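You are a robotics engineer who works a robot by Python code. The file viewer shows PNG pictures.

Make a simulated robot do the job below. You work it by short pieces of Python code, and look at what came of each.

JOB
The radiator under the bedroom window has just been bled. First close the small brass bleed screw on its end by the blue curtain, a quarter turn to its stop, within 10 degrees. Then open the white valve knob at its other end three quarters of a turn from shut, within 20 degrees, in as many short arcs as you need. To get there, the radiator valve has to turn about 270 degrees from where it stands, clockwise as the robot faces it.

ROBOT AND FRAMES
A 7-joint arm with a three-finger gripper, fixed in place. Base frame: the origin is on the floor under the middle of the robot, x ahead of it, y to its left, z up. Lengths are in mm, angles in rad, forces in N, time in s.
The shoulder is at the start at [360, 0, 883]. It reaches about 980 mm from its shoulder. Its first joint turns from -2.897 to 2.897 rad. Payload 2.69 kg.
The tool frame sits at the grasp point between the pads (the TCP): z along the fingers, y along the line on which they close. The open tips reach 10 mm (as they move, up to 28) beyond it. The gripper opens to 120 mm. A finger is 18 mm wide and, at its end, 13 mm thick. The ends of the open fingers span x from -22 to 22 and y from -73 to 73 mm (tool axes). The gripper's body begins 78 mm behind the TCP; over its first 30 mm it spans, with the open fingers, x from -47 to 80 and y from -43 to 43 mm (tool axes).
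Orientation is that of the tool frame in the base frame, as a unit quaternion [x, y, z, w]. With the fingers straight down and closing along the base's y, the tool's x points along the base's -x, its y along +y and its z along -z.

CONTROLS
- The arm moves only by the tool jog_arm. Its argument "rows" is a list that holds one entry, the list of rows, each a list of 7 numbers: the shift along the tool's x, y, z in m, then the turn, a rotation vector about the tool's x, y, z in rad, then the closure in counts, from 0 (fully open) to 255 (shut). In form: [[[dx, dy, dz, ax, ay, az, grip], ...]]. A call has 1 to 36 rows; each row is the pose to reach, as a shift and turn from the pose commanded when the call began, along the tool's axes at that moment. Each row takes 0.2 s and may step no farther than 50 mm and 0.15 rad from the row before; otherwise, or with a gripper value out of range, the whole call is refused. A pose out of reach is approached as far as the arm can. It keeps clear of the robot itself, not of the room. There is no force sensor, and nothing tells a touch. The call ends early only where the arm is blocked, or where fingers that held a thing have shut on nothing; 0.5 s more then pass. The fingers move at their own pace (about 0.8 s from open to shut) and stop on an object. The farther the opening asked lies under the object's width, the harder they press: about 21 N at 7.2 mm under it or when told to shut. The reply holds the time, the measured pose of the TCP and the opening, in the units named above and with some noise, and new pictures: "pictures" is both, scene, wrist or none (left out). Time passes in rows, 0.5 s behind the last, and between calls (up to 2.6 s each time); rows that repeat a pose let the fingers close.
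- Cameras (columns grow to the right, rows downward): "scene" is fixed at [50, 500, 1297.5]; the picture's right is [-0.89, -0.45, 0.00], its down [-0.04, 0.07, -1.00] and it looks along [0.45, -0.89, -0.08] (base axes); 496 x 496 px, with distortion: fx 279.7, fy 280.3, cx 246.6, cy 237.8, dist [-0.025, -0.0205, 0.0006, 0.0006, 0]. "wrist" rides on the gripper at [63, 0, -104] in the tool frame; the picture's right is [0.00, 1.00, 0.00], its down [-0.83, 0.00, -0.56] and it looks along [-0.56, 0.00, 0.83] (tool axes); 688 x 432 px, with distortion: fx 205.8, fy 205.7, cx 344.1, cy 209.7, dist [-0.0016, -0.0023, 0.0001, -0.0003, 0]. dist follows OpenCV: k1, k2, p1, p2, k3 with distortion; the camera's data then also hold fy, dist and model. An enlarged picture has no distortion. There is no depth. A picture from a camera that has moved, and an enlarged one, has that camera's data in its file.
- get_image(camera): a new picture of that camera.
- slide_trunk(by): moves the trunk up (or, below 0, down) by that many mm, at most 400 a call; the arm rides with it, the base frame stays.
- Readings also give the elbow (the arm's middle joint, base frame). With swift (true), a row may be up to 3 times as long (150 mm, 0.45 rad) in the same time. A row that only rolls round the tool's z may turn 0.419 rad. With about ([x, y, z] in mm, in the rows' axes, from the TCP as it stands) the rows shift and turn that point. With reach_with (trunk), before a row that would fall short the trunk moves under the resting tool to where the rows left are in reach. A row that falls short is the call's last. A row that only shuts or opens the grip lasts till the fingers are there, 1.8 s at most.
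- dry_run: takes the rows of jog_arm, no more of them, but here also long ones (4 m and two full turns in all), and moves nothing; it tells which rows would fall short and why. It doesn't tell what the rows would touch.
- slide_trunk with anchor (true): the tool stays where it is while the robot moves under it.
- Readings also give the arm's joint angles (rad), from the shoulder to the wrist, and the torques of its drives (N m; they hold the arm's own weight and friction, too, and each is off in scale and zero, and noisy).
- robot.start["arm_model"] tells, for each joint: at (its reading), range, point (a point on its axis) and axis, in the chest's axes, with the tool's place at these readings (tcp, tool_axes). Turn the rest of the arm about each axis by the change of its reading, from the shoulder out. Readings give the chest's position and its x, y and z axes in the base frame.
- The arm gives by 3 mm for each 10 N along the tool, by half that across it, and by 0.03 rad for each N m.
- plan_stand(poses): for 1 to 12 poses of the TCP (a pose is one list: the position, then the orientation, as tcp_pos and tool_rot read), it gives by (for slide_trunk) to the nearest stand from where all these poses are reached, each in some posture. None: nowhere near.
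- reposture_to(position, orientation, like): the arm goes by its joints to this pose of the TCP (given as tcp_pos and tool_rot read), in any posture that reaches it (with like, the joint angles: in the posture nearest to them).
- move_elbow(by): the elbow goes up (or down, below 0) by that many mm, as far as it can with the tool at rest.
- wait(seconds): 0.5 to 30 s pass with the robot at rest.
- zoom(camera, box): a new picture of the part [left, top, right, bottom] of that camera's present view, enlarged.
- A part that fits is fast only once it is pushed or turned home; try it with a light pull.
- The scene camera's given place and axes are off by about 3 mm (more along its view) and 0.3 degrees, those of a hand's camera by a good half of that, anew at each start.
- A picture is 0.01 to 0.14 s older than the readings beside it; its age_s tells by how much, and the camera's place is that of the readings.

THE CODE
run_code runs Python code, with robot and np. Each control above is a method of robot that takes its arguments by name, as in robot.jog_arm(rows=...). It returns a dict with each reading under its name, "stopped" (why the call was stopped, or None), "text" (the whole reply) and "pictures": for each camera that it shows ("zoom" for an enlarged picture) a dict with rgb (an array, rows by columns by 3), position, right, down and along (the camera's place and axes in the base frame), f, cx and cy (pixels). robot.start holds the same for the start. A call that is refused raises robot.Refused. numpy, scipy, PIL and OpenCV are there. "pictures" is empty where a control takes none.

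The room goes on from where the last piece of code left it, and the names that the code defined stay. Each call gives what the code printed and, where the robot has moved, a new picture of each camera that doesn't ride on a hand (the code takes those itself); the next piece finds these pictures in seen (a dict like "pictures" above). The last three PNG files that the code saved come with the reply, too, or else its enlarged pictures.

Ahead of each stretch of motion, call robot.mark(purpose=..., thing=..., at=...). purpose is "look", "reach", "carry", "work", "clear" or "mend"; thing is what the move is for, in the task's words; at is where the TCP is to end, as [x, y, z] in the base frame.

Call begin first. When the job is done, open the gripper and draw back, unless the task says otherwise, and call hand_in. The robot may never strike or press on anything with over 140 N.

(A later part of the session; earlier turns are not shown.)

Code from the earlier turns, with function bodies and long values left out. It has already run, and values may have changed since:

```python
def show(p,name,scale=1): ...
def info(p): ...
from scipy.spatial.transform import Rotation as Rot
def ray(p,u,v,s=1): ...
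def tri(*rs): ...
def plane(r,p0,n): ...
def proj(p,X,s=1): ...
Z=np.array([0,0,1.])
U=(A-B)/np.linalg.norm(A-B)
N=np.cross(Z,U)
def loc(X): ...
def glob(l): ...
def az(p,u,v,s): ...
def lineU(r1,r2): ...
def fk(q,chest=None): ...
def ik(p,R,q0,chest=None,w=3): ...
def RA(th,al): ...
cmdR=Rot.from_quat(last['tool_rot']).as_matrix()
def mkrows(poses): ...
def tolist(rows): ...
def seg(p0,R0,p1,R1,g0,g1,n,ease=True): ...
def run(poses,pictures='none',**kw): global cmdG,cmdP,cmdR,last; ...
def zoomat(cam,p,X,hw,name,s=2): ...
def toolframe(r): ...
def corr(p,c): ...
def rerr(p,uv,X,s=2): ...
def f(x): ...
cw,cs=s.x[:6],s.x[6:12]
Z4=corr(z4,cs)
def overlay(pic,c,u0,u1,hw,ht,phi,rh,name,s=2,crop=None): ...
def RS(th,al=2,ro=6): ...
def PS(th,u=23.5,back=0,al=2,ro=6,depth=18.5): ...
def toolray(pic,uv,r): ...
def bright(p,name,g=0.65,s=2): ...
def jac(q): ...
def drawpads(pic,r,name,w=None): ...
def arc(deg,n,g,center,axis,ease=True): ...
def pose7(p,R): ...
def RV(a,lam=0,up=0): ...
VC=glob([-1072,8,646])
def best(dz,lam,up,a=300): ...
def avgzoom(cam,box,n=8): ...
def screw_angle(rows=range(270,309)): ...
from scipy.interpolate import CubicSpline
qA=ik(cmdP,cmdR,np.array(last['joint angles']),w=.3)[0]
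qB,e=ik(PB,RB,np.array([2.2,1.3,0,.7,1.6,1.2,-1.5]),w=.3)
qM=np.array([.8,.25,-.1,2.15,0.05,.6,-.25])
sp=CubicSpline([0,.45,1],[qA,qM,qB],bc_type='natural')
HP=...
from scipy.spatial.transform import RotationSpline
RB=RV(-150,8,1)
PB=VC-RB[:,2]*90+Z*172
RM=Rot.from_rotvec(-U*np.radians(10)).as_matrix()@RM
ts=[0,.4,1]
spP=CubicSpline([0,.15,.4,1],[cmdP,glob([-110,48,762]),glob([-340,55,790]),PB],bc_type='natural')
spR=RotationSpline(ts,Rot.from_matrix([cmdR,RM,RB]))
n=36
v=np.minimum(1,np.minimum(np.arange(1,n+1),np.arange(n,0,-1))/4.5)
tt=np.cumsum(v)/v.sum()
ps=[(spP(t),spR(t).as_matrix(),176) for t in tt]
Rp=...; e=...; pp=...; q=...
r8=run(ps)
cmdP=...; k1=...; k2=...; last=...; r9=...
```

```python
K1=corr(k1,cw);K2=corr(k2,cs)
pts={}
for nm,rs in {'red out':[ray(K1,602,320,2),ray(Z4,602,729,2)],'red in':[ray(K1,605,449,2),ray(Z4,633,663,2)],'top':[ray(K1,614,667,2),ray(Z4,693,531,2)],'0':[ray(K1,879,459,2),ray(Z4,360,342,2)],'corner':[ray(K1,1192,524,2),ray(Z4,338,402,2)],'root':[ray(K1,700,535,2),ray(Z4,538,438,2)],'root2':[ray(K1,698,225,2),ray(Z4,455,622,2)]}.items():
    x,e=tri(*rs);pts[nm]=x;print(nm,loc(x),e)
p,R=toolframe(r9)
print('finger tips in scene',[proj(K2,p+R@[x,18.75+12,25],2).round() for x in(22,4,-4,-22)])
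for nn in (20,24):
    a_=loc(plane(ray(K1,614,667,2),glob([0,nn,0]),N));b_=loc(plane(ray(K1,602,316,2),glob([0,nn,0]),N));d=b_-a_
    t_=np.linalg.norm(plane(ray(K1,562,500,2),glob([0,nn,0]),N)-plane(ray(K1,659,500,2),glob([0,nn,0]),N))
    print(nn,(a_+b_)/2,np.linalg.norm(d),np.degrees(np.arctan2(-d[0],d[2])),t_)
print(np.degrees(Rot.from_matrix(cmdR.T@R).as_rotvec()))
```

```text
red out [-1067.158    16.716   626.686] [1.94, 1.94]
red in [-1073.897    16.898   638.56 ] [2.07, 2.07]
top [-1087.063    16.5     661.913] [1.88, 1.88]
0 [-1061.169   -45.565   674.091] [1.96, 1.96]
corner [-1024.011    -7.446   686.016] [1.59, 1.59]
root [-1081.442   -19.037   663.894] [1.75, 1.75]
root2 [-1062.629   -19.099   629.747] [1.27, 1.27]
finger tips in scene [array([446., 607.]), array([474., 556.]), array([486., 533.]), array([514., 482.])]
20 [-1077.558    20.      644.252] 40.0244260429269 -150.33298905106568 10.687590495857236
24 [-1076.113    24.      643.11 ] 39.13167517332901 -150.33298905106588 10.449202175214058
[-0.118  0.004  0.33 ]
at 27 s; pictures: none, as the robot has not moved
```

```python
cmdP=np.array(r9['tcp_pos'])
VC=glob([-1077.5,9,644.3]);D=14.5
def PV(a,lam,up,back=0):
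    R=RV(a,lam,up);return VC-R[:,2]*(D+back),R
for lam in (7,8,9,10,11):
    print(lam,robot.dry_run(rows=tolist(mkrows([(*PV(-150,lam,1),200)])))['text'],ik(*PV(-150,lam,1),np.array(last['joint angles']),w=.3))
def turn(l0,l1,u1,a1=121,n=24):
    v=np.minimum(1,np.minimum(np.arange(1,n+1),np.arange(n,0,-1))/2.5);tt=np.cumsum(v)/v.sum();out=[]
    for t in tt:
        a=-150+(a1+150)*t;s=np.clip((a-20)/(a1-20),0,1);s=s*s*(3-2*s)
        out.append((*PV(a,l0+(l1-l0)*s,1+(u1-1)*s),245))
    return out
for l1,u1 in((10,1),(14,1),(16,2),(18,3),(20,4),(22,6)):
    ps=[(*PV(-150,10,1),200)]+turn(10,l1,u1)
    print(l1,u1,robot.dry_run(rows=tolist(mkrows(ps)))['text'],ik(*ps[-1][:2],np.array([2.2,1.3,.2,.8,1.57,1,2.9]),w=.3))
```

```text
7 every row is in reach (array([ 2.167,  1.557,  0.072,  0.21 ,  1.547,  1.242, -1.25 ]), np.float64(0.49740301734208214))
8 every row is in reach (array([ 2.176,  1.467,  0.095,  0.403,  1.566,  1.219, -1.361]), np.float64(0.001733713566901706))
9 every row is in reach (array([ 2.18 ,  1.425,  0.106,  0.494,  1.581,  1.199, -1.416]), np.float64(0.0008627267344806543))
10 every row is in reach (array([ 2.184,  1.394,  0.114,  0.563,  1.597,  1.179, -1.458]), np.float64(0.0005020445762390565))
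11 every row is in reach (array([ 2.186,  1.368,  0.121,  0.62 ,  1.613,  1.16 , -1.495]), np.float64(0.00029114781387478295))
10 1 would fall short: row 17, 18, 19, 20, 21 (row 17: joint 3, 7 at its end (1 is at the shoulder); short by 2.0 mm and 0.89 rad; another posture of the arm reaches the last pose; with reach_with the robot looks for a place from which the rows are in reach) (array([2.268, 1.281, 0.313, 0.877, 1.571, 1.068, 3.002]), np.float64(28.820816195833867))
14 1 would fall short: row 17, 18, 19, 20, 21 (row 17: joint 3, 7 at its end (1 is at the shoulder); short by 2.0 mm and 0.873 rad; another posture of the arm reaches the last pose; with reach_with the robot looks for a place from which the rows are in reach) (array([2.277, 1.273, 0.347, 0.893, 1.571, 1.006, 3.002]), np.float64(15.619417134700225))
16 2 would fall short: row 17, 18, 19, 20, 21 (row 17: joint 3, 7 at its end (1 is at the shoulder); short by 2.0 mm and 0.873 rad; another posture of the arm reaches the last pose; with reach_with the robot looks for a place from which the rows are in reach) (array([2.279, 1.256, 0.354, 0.914, 1.571, 0.966, 3.002]), np.float64(10.347282619941469))
18 3 would fall short: row 17, 18, 19, 20 (row 17: joint 3, 7 at its end (1 is at the shoulder); short by 2.0 mm and 0.873 rad; another posture of the arm reaches the last pose; with reach_with the robot looks for a place from which the rows are in reach) (array([2.281, 1.24 , 0.362, 0.935, 1.571, 0.925, 3.002]), np.float64(5.235265482326577))
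20 4 would fall short: row 17, 18, 19, 20 (row 17: joint 3, 7 at its end (1 is at the shoulder); short by 2.0 mm and 0.855 rad; another posture of the arm reaches the last pose; with reach_with the robot looks for a place from which the rows are in reach) (array([2.282, 1.223, 0.369, 0.956, 1.572, 0.883, 3.002]), np.float64(0.2866945699122452))
22 6 would fall short: row 17, 18, 19, 20 (row 17: joint 3, 7 at its end (1 is at the shoulder); short by 1.0 mm and 0.855 rad; another posture of the arm reaches the last pose; with reach_with the robot looks for a place from which the rows are in reach) (array([2.227, 1.172, 0.244, 1.007, 1.69 , 0.886, 2.982]), np.float64(0.00022679405438912441))
at 27 s; pictures: scene
```

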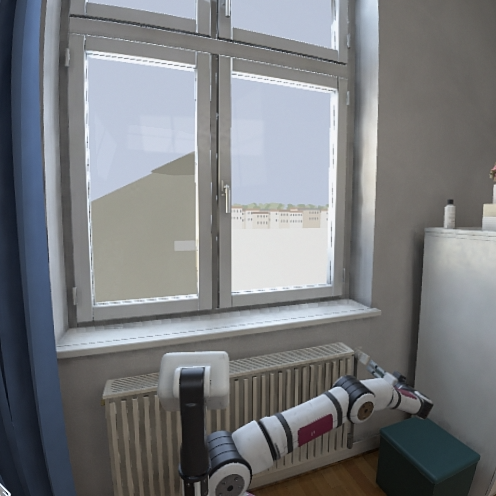

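```python
def mkrows(poses):
    out=[];prev=np.zeros(3)
    for p,R,g in poses:
        v=Rot.from_matrix(cmdR.T@R).as_rotvec();m=np.linalg.norm(v)
        if m>1e-6:
            v2=v-v/m*2*np.pi
            if np.linalg.norm(v2-prev)<np.linalg.norm(v-prev): v=v2
        prev=v;out.append([*(cmdR.T@(p-cmdP)/1000),*v,float(g)])
    return out
for l1,u1,a1 in((9,1,105),(14,1,121),(16,2,121),(18,3,121),(18,3,119),(19,3,120),(20,4,121),(22,6,121),(24,8,121)):
    ps=[(*PV(-150,9,1),200)]+turn(9,l1,u1,a1)
    R=ps[-1][1];print(l1,u1,a1,robot.dry_run(rows=tolist(mkrows(ps)))['text'][:120],'out of plane',np.degrees(np.arcsin(R[:,1]@N)).round(1))
```

```text
9 1 105 every row is in reach out of plane -1.4
14 1 121 would fall short: row 25 (row 25: joint 7 at its end (1 is at the shoulder); short by 2.0 mm and 0.122 rad; another post out of plane -6.3
16 2 121 would fall short: row 25 (row 25: joint 7 at its end (1 is at the shoulder); short by 1.0 mm and 0.087 rad; another post out of plane -6.5
18 3 121 every row is in reach out of plane -6.6
18 3 119 every row is in reach out of plane -6.0
19 3 120 every row is in reach out of plane -6.8
20 4 121 every row is in reach out of plane -6.7
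22 6 121 every row is in reach out of plane -6.0
24 8 121 every row is in reach out of plane -5.3
at 27 s; pictures: scene
```

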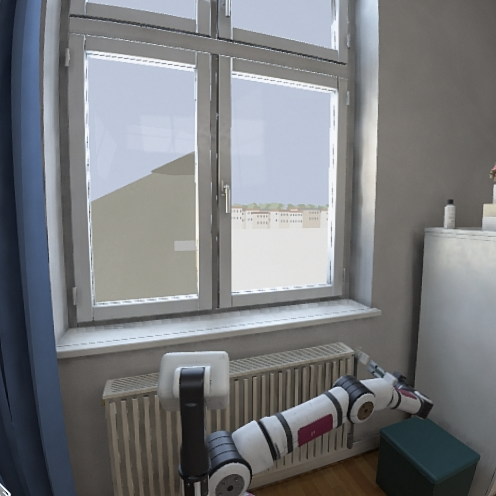

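```python
g=PV(-150,9,1)
robot.mark(purpose='reach',thing='white valve knob',at=g[0].tolist())
r10=run(seg(cmdP,cmdR,*g,176,192,6)+[(*g,243)],pictures='wrist')
k3=robot.zoom(camera='wrist',box=[244,125,444,251])['pictures']['zoom'];bright(k3,'k3.png',.8)
k4=robot.zoom(camera='scene',box=[335,325,405,395])['pictures']['zoom'];show(k4,'k4.png',2)
```

```text
stopped None t 28.9 loc [-1074.898    20.358   644.1  ] err(tool) [0.744 0.487 2.88 ] [-0.182 -0.009  0.296] w 14.5
 q [2.175, 1.443, 0.11, 0.454, 1.571, 1.199, -1.386] tau [-1.0, -35.86, 2.76, -8.29, 1.07, 1.99, 0.1] elbow [-708.  328.  724.] [367.4, -1.5, 710.7]
at 29 s; pictures: scene, k3.png, k4.png
```

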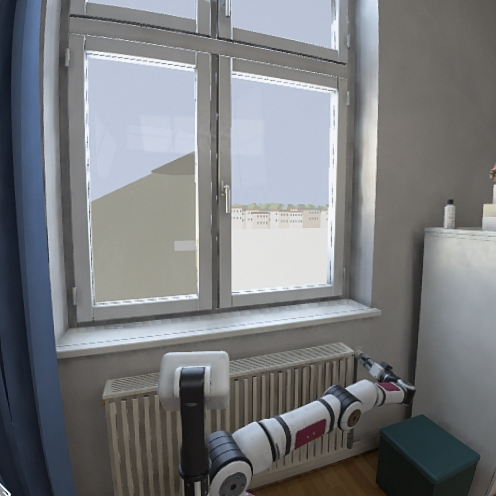

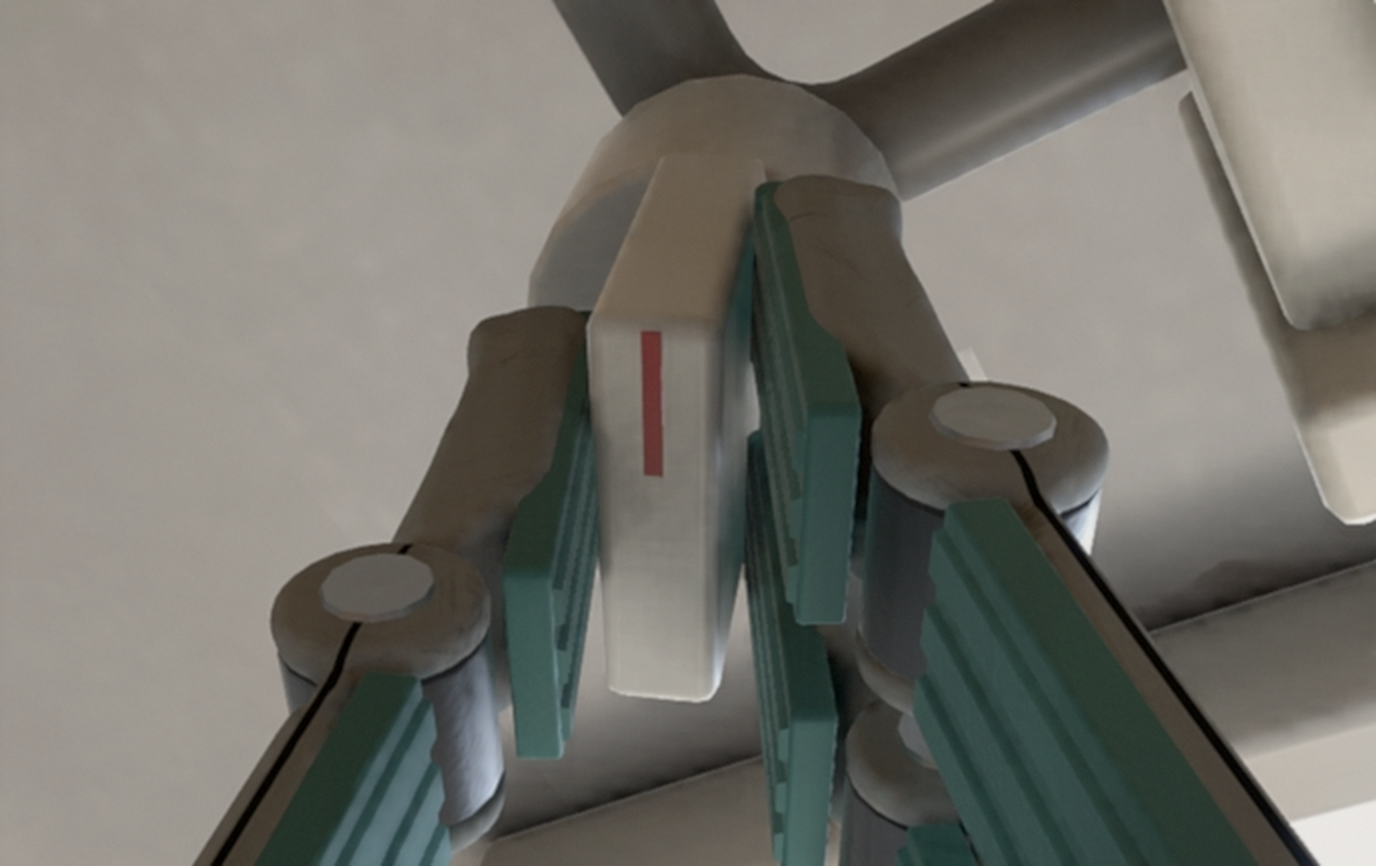

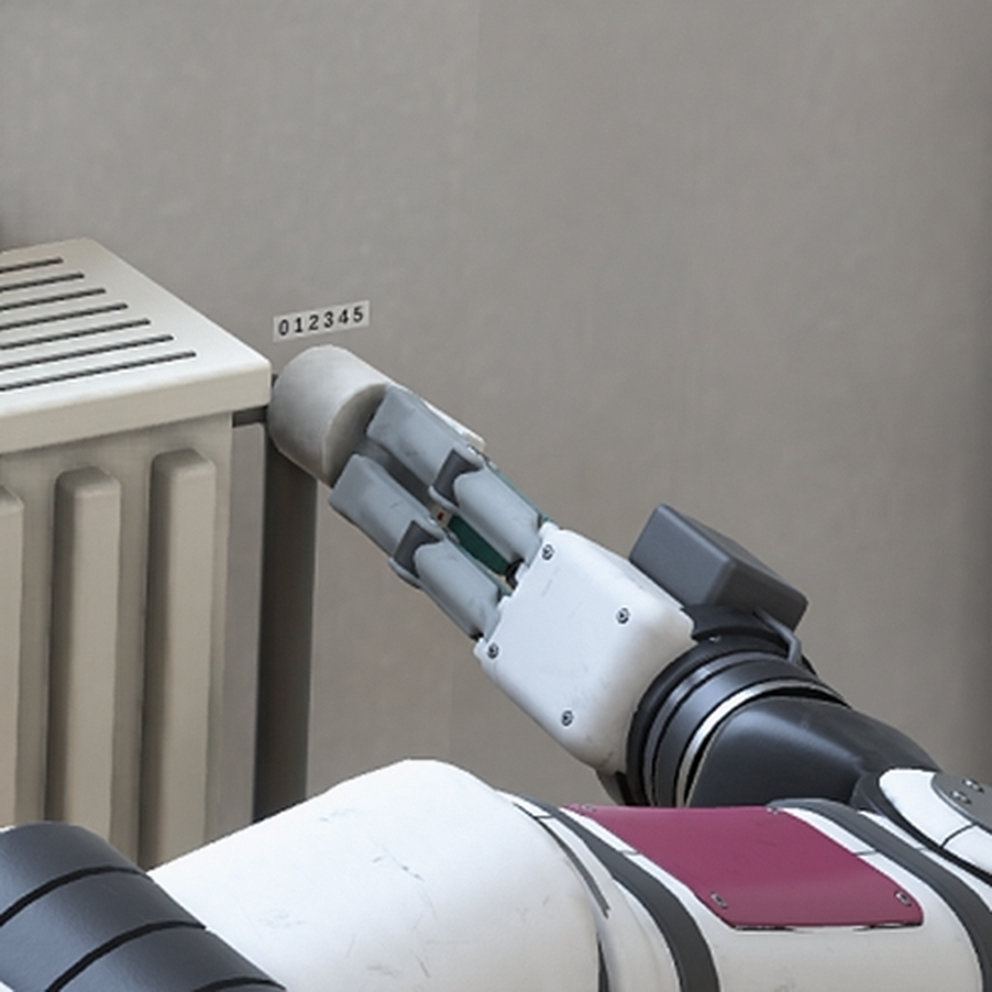

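```python
aa=list(-150+np.cumsum([5,10,14,15,15,15,15,15,15,14,12,10,8]))
a0=aa[-1];aa+=list(a0+np.cumsum([7.5]*6+[7]*7+[6,5,3]));print(a0,aa[-1],len(aa))
ps=[]
for a in aa:
    s=np.clip((a-a0)/(aa[-1]-a0),0,1);s=s*s*(3-2*s)
    ps.append((*PV(a,9+11*s,1+3*s,back=1.5*s),243 if a<-85 else 226))
ps[-1]=(*ps[-1][:2],240)
print([round(float(np.degrees(np.arcsin(R[:,1]@N))),1) for p,R,g in ps])
d=robot.dry_run(rows=tolist(mkrows(ps)))['text'];print(d)
if d.startswith('every'):
    robot.mark(purpose='work',thing='white valve knob',at=ps[-1][0].tolist())
    r11=run(ps,pictures='wrist')
    k5=robot.zoom(camera='wrist',box=[244,125,444,251])['pictures']['zoom'];bright(k5,'k3.png',.8)
    k6=robot.zoom(camera='scene',box=[335,325,405,395])['pictures']['zoom'];show(k6,'k4.png',2)
```

```text
13 121.0 29
[-7.9, -7.1, -5.5, -3.4, -1.2, 1.2, 3.5, 5.5, 7.2, 8.3, 8.9, 9.1, 9.0, 8.9, 9.0, 9.1, 9.1, 9.1, 8.7, 8.1, 7.2, 6.0, 4.4, 2.5, 0.4, -2.0, -4.0, -5.7, -6.7]
every row is in reach
stopped None t 35.1 loc [-1071.229    22.353   645.7  ] err(tool) [-1.335  0.326  1.245] [-0.633  0.257 -0.344] w 13.5
 q [2.241, 1.204, 0.276, 0.946, 1.625, 0.916, 3.028] tau [-0.16, -31.29, 3.82, -5.59, 0.49, 1.36, 0.29] elbow [-695.  352.  818.] [365.9, -0.6, 709.7]
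at 35 s; pictures: scene, k3.png, k4.png
```

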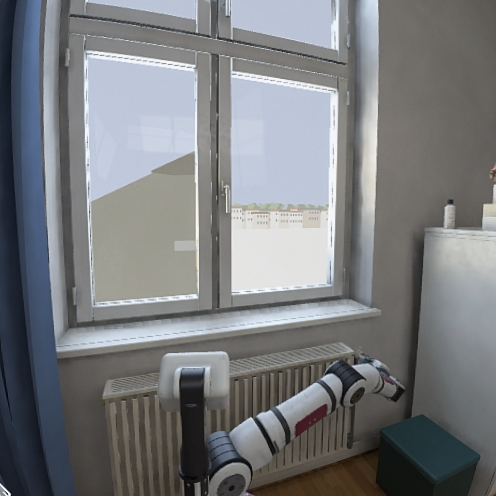

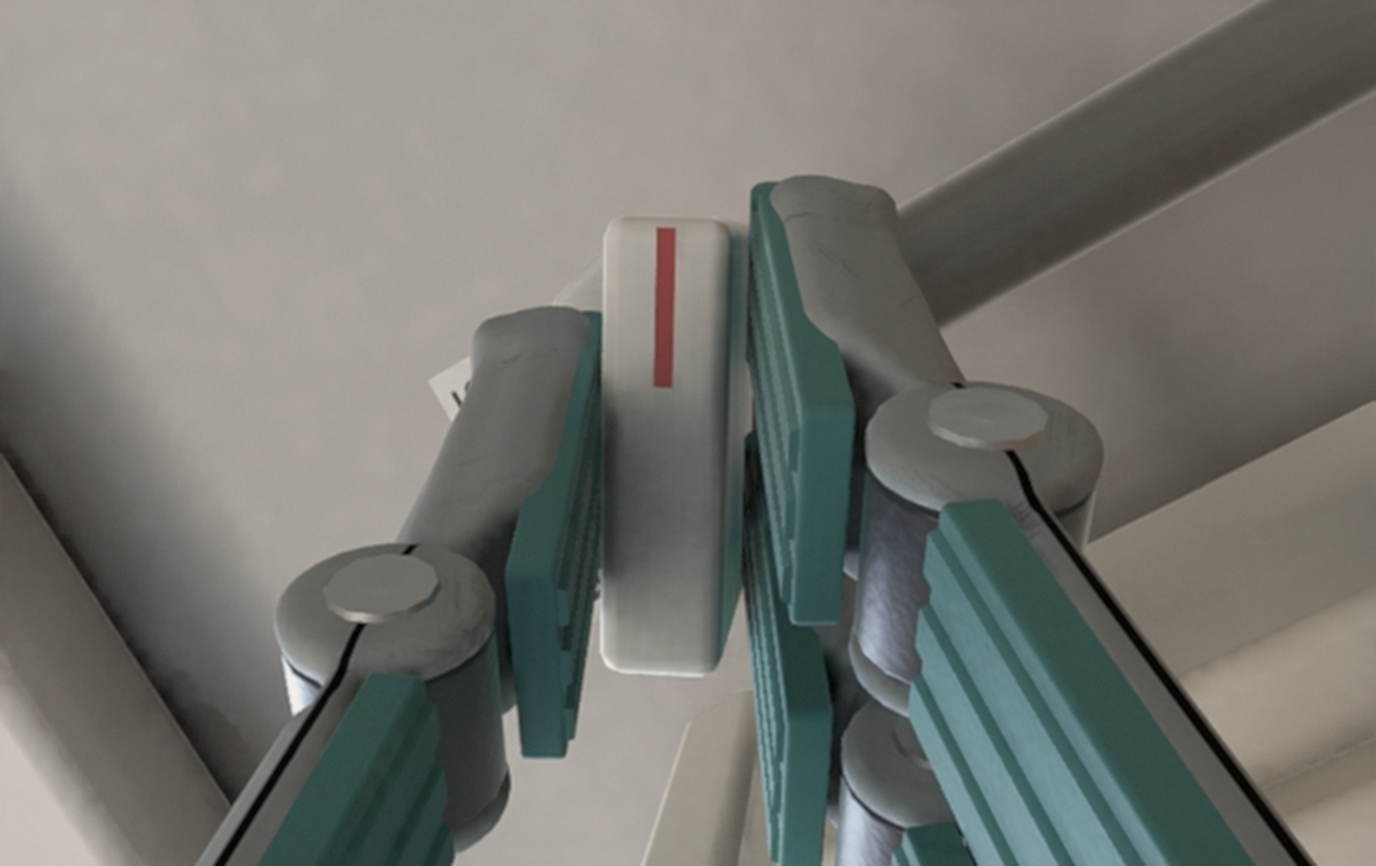

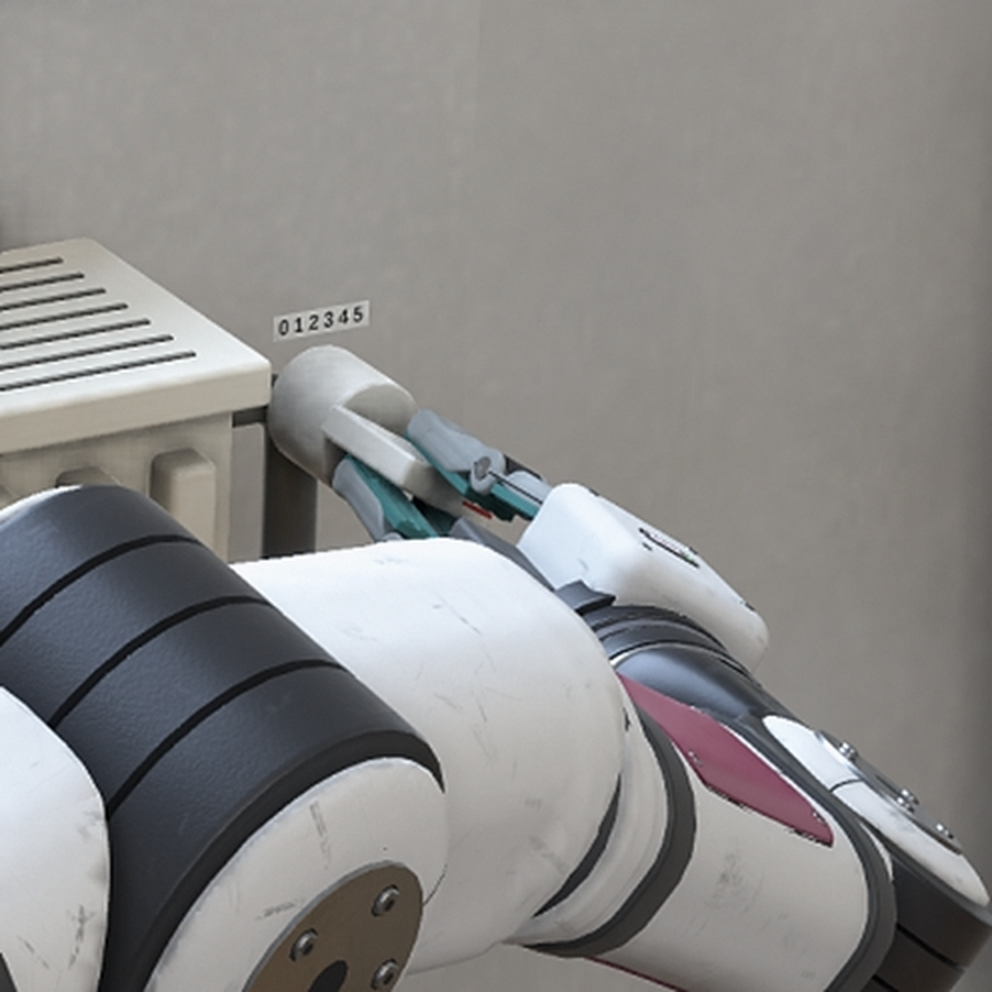

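```python
K5=corr(k5,cw)
a_=loc(plane(ray(K5,659,674,2),glob([0,19,0]),N));b_=loc(plane(ray(K5,666,226,2),glob([0,19,0]),N));d=b_-a_
ang=np.degrees(np.arctan2(-d[0],d[2]));print(ang,'turned',ang+150.3,np.linalg.norm(d))
if abs(ang+150.3-270)<8:
    bk=-cmdR[:,2]
    ps=[(cmdP,cmdR,180)]+[(cmdP+bk*d,cmdR@Rot.from_rotvec([0,0,-np.radians(ro)]).as_matrix(),g) for d,ro,g in((8,0,180),(28,0,180),(56,2,140),(86,5,90),(112,8,40),(128,10,0),(134,11,0))]
    d=robot.dry_run(rows=tolist(mkrows(ps)))['text'];print(d)
    if d.startswith('every'):
        robot.mark(purpose='clear',thing='white valve knob',at=ps[-1][0].tolist())
        r12=run(ps,pictures='wrist');w12=r12['pictures']['wrist']
        k7=zoomat('wrist',w12,VC,70,'k7.png')
        a=screw_angle();bright(a,'z12.png',.8)
        show(robot.zoom(camera='scene',box=[0,316,180,496])['pictures']['zoom'],'z13.png',2)
```

```text
120.72722242131844 turned 271.02722242131847 39.64182885687913
every row is in reach
stopped None t 37.5 loc [-1026.498   146.711   653.9  ] err(tool) [-0.551  0.68   2.837] [-0.084  0.126  0.165] w 119.9
 q [2.459, 1.028, 0.278, 1.337, 1.651, 1.079, 2.649] tau [0.25, -30.38, 3.9, -7.13, 0.9, 1.15, 0.11] elbow [-675.  431.  882.] [366.0, -0.4, 709.7]
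slope [ -0.114 235.112]
115 -0.037344319214298816
125 -0.06614014020771447
135 -0.0950194701242536
145 -0.12584433928350564
at 37 s; pictures: scene, k7.png, z12.png, z13.png
```

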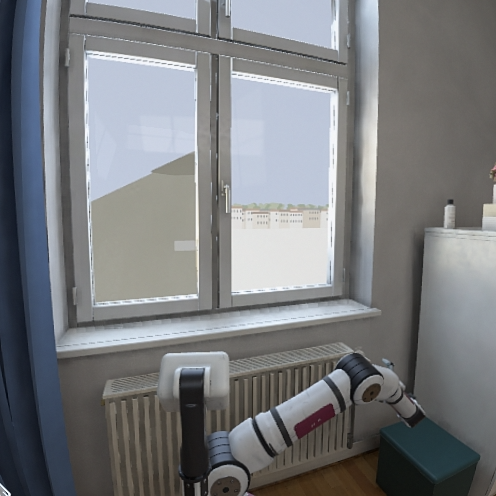

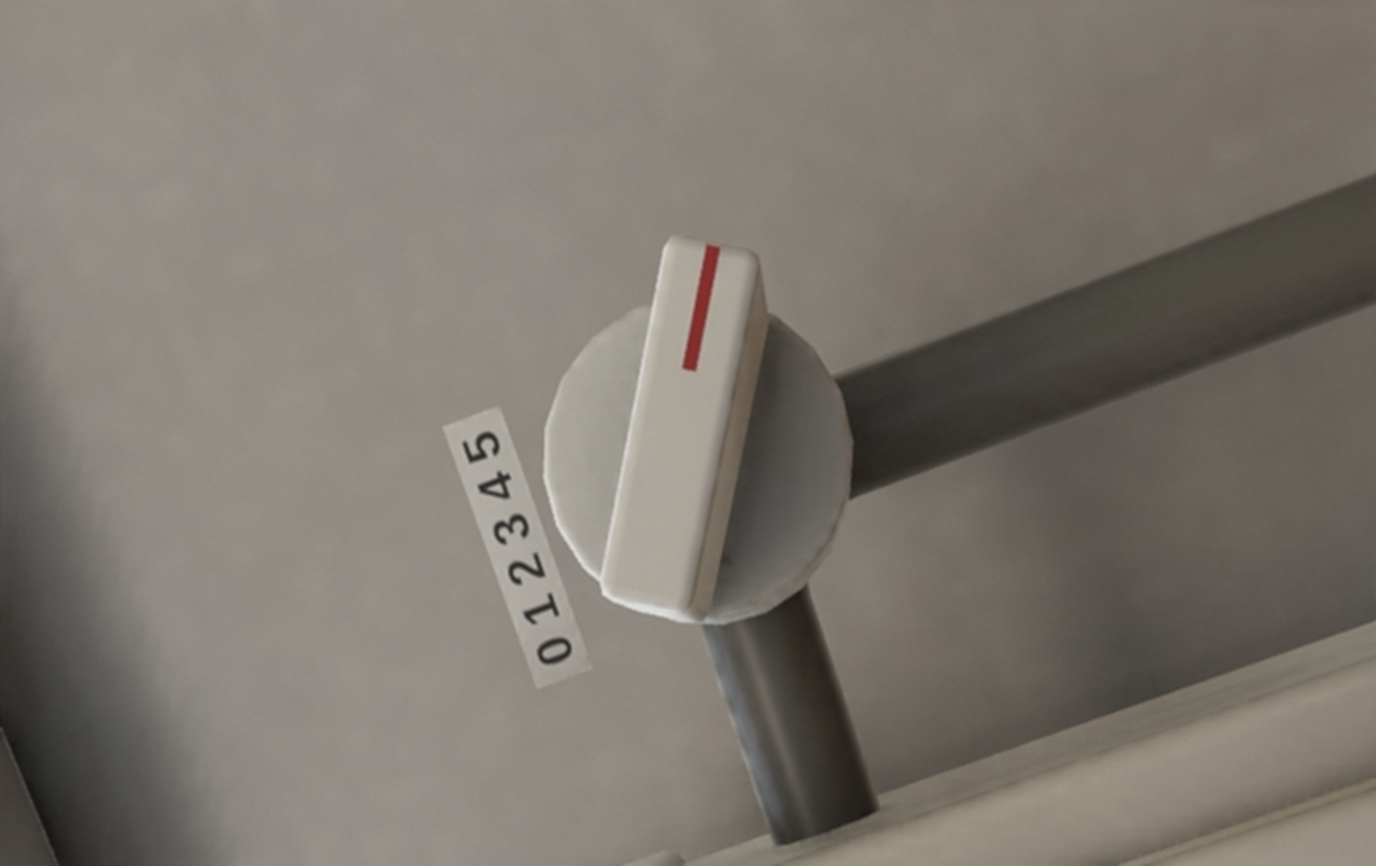

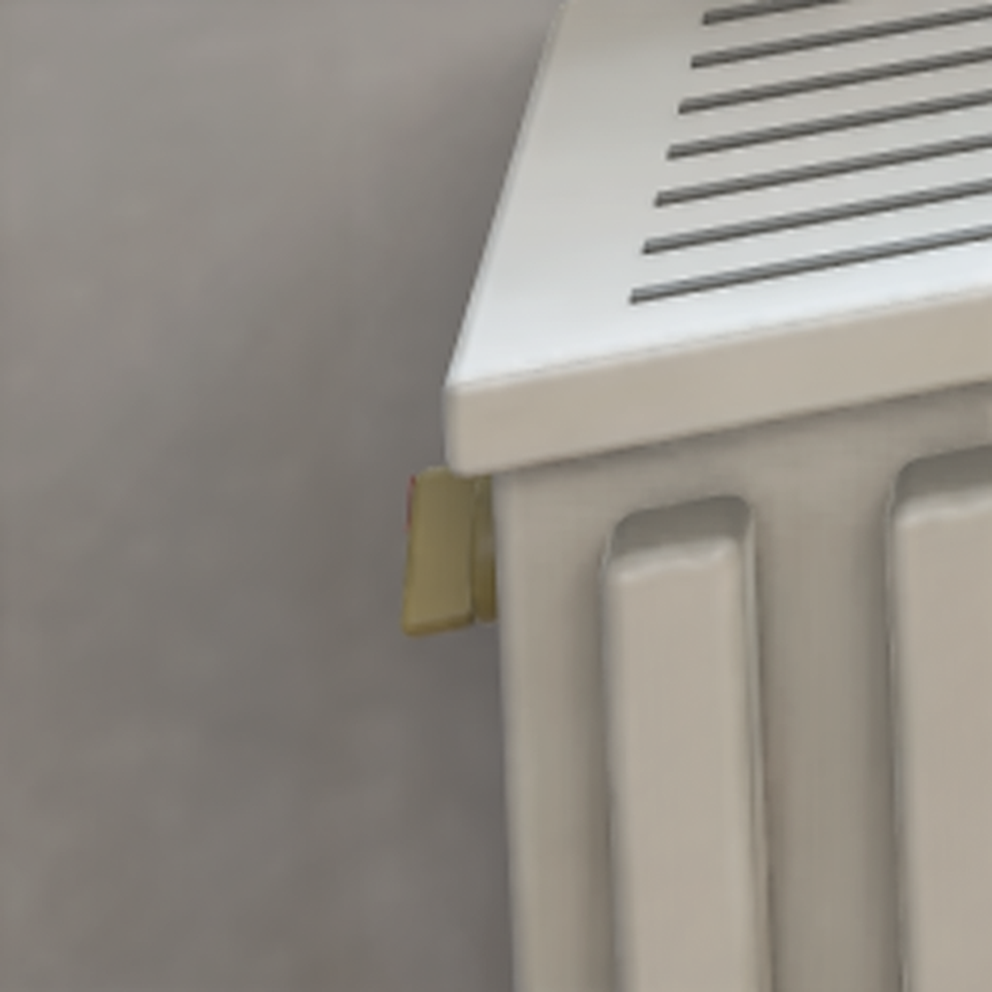

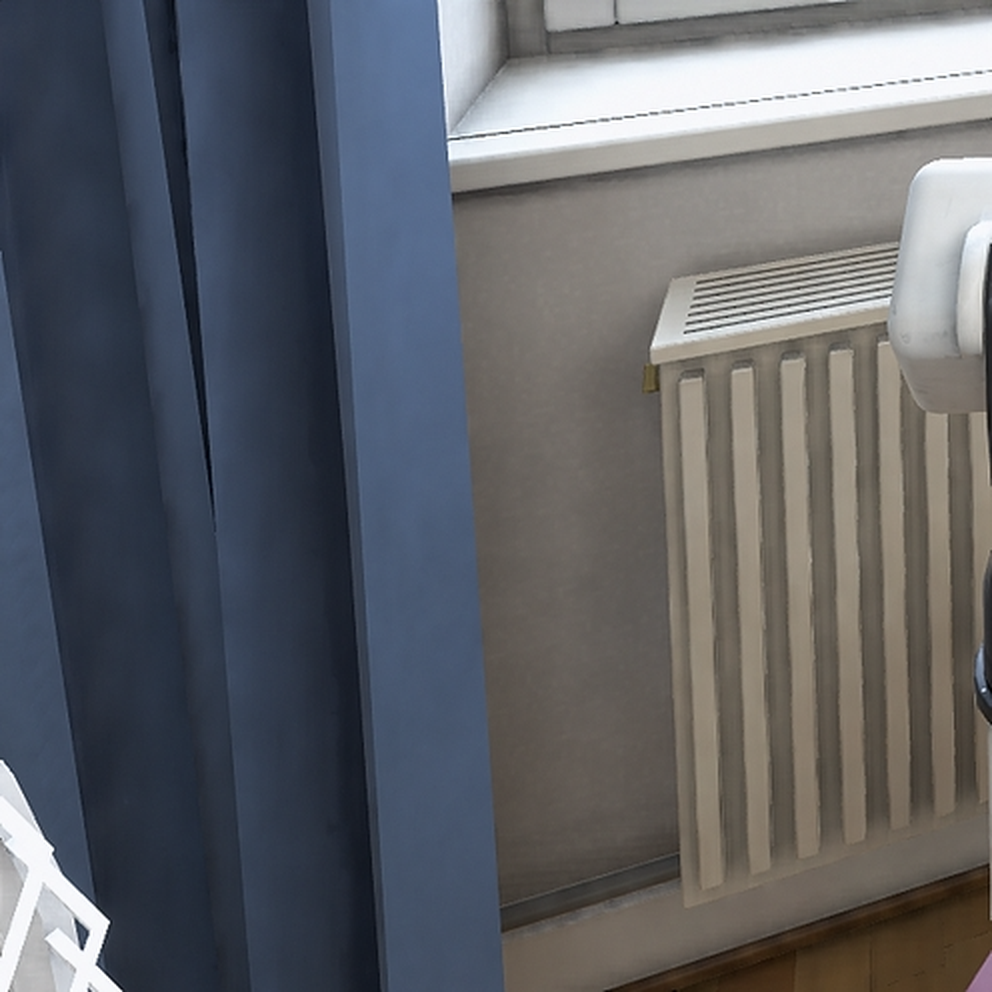

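```python
K7=corr(k7,cw)
d=loc(plane(ray(K7,713,246,2),glob([0,19,0]),N))-loc(plane(ray(K7,647,603,2),glob([0,19,0]),N));print('turned',np.degrees(np.arctan2(-d[0],d[2]))+150.3)
```

```text
turned 270.8413911317869
at 37 s; pictures: none, as the robot has not moved
```

Request:
hand_in()

```text
Handed in.
```

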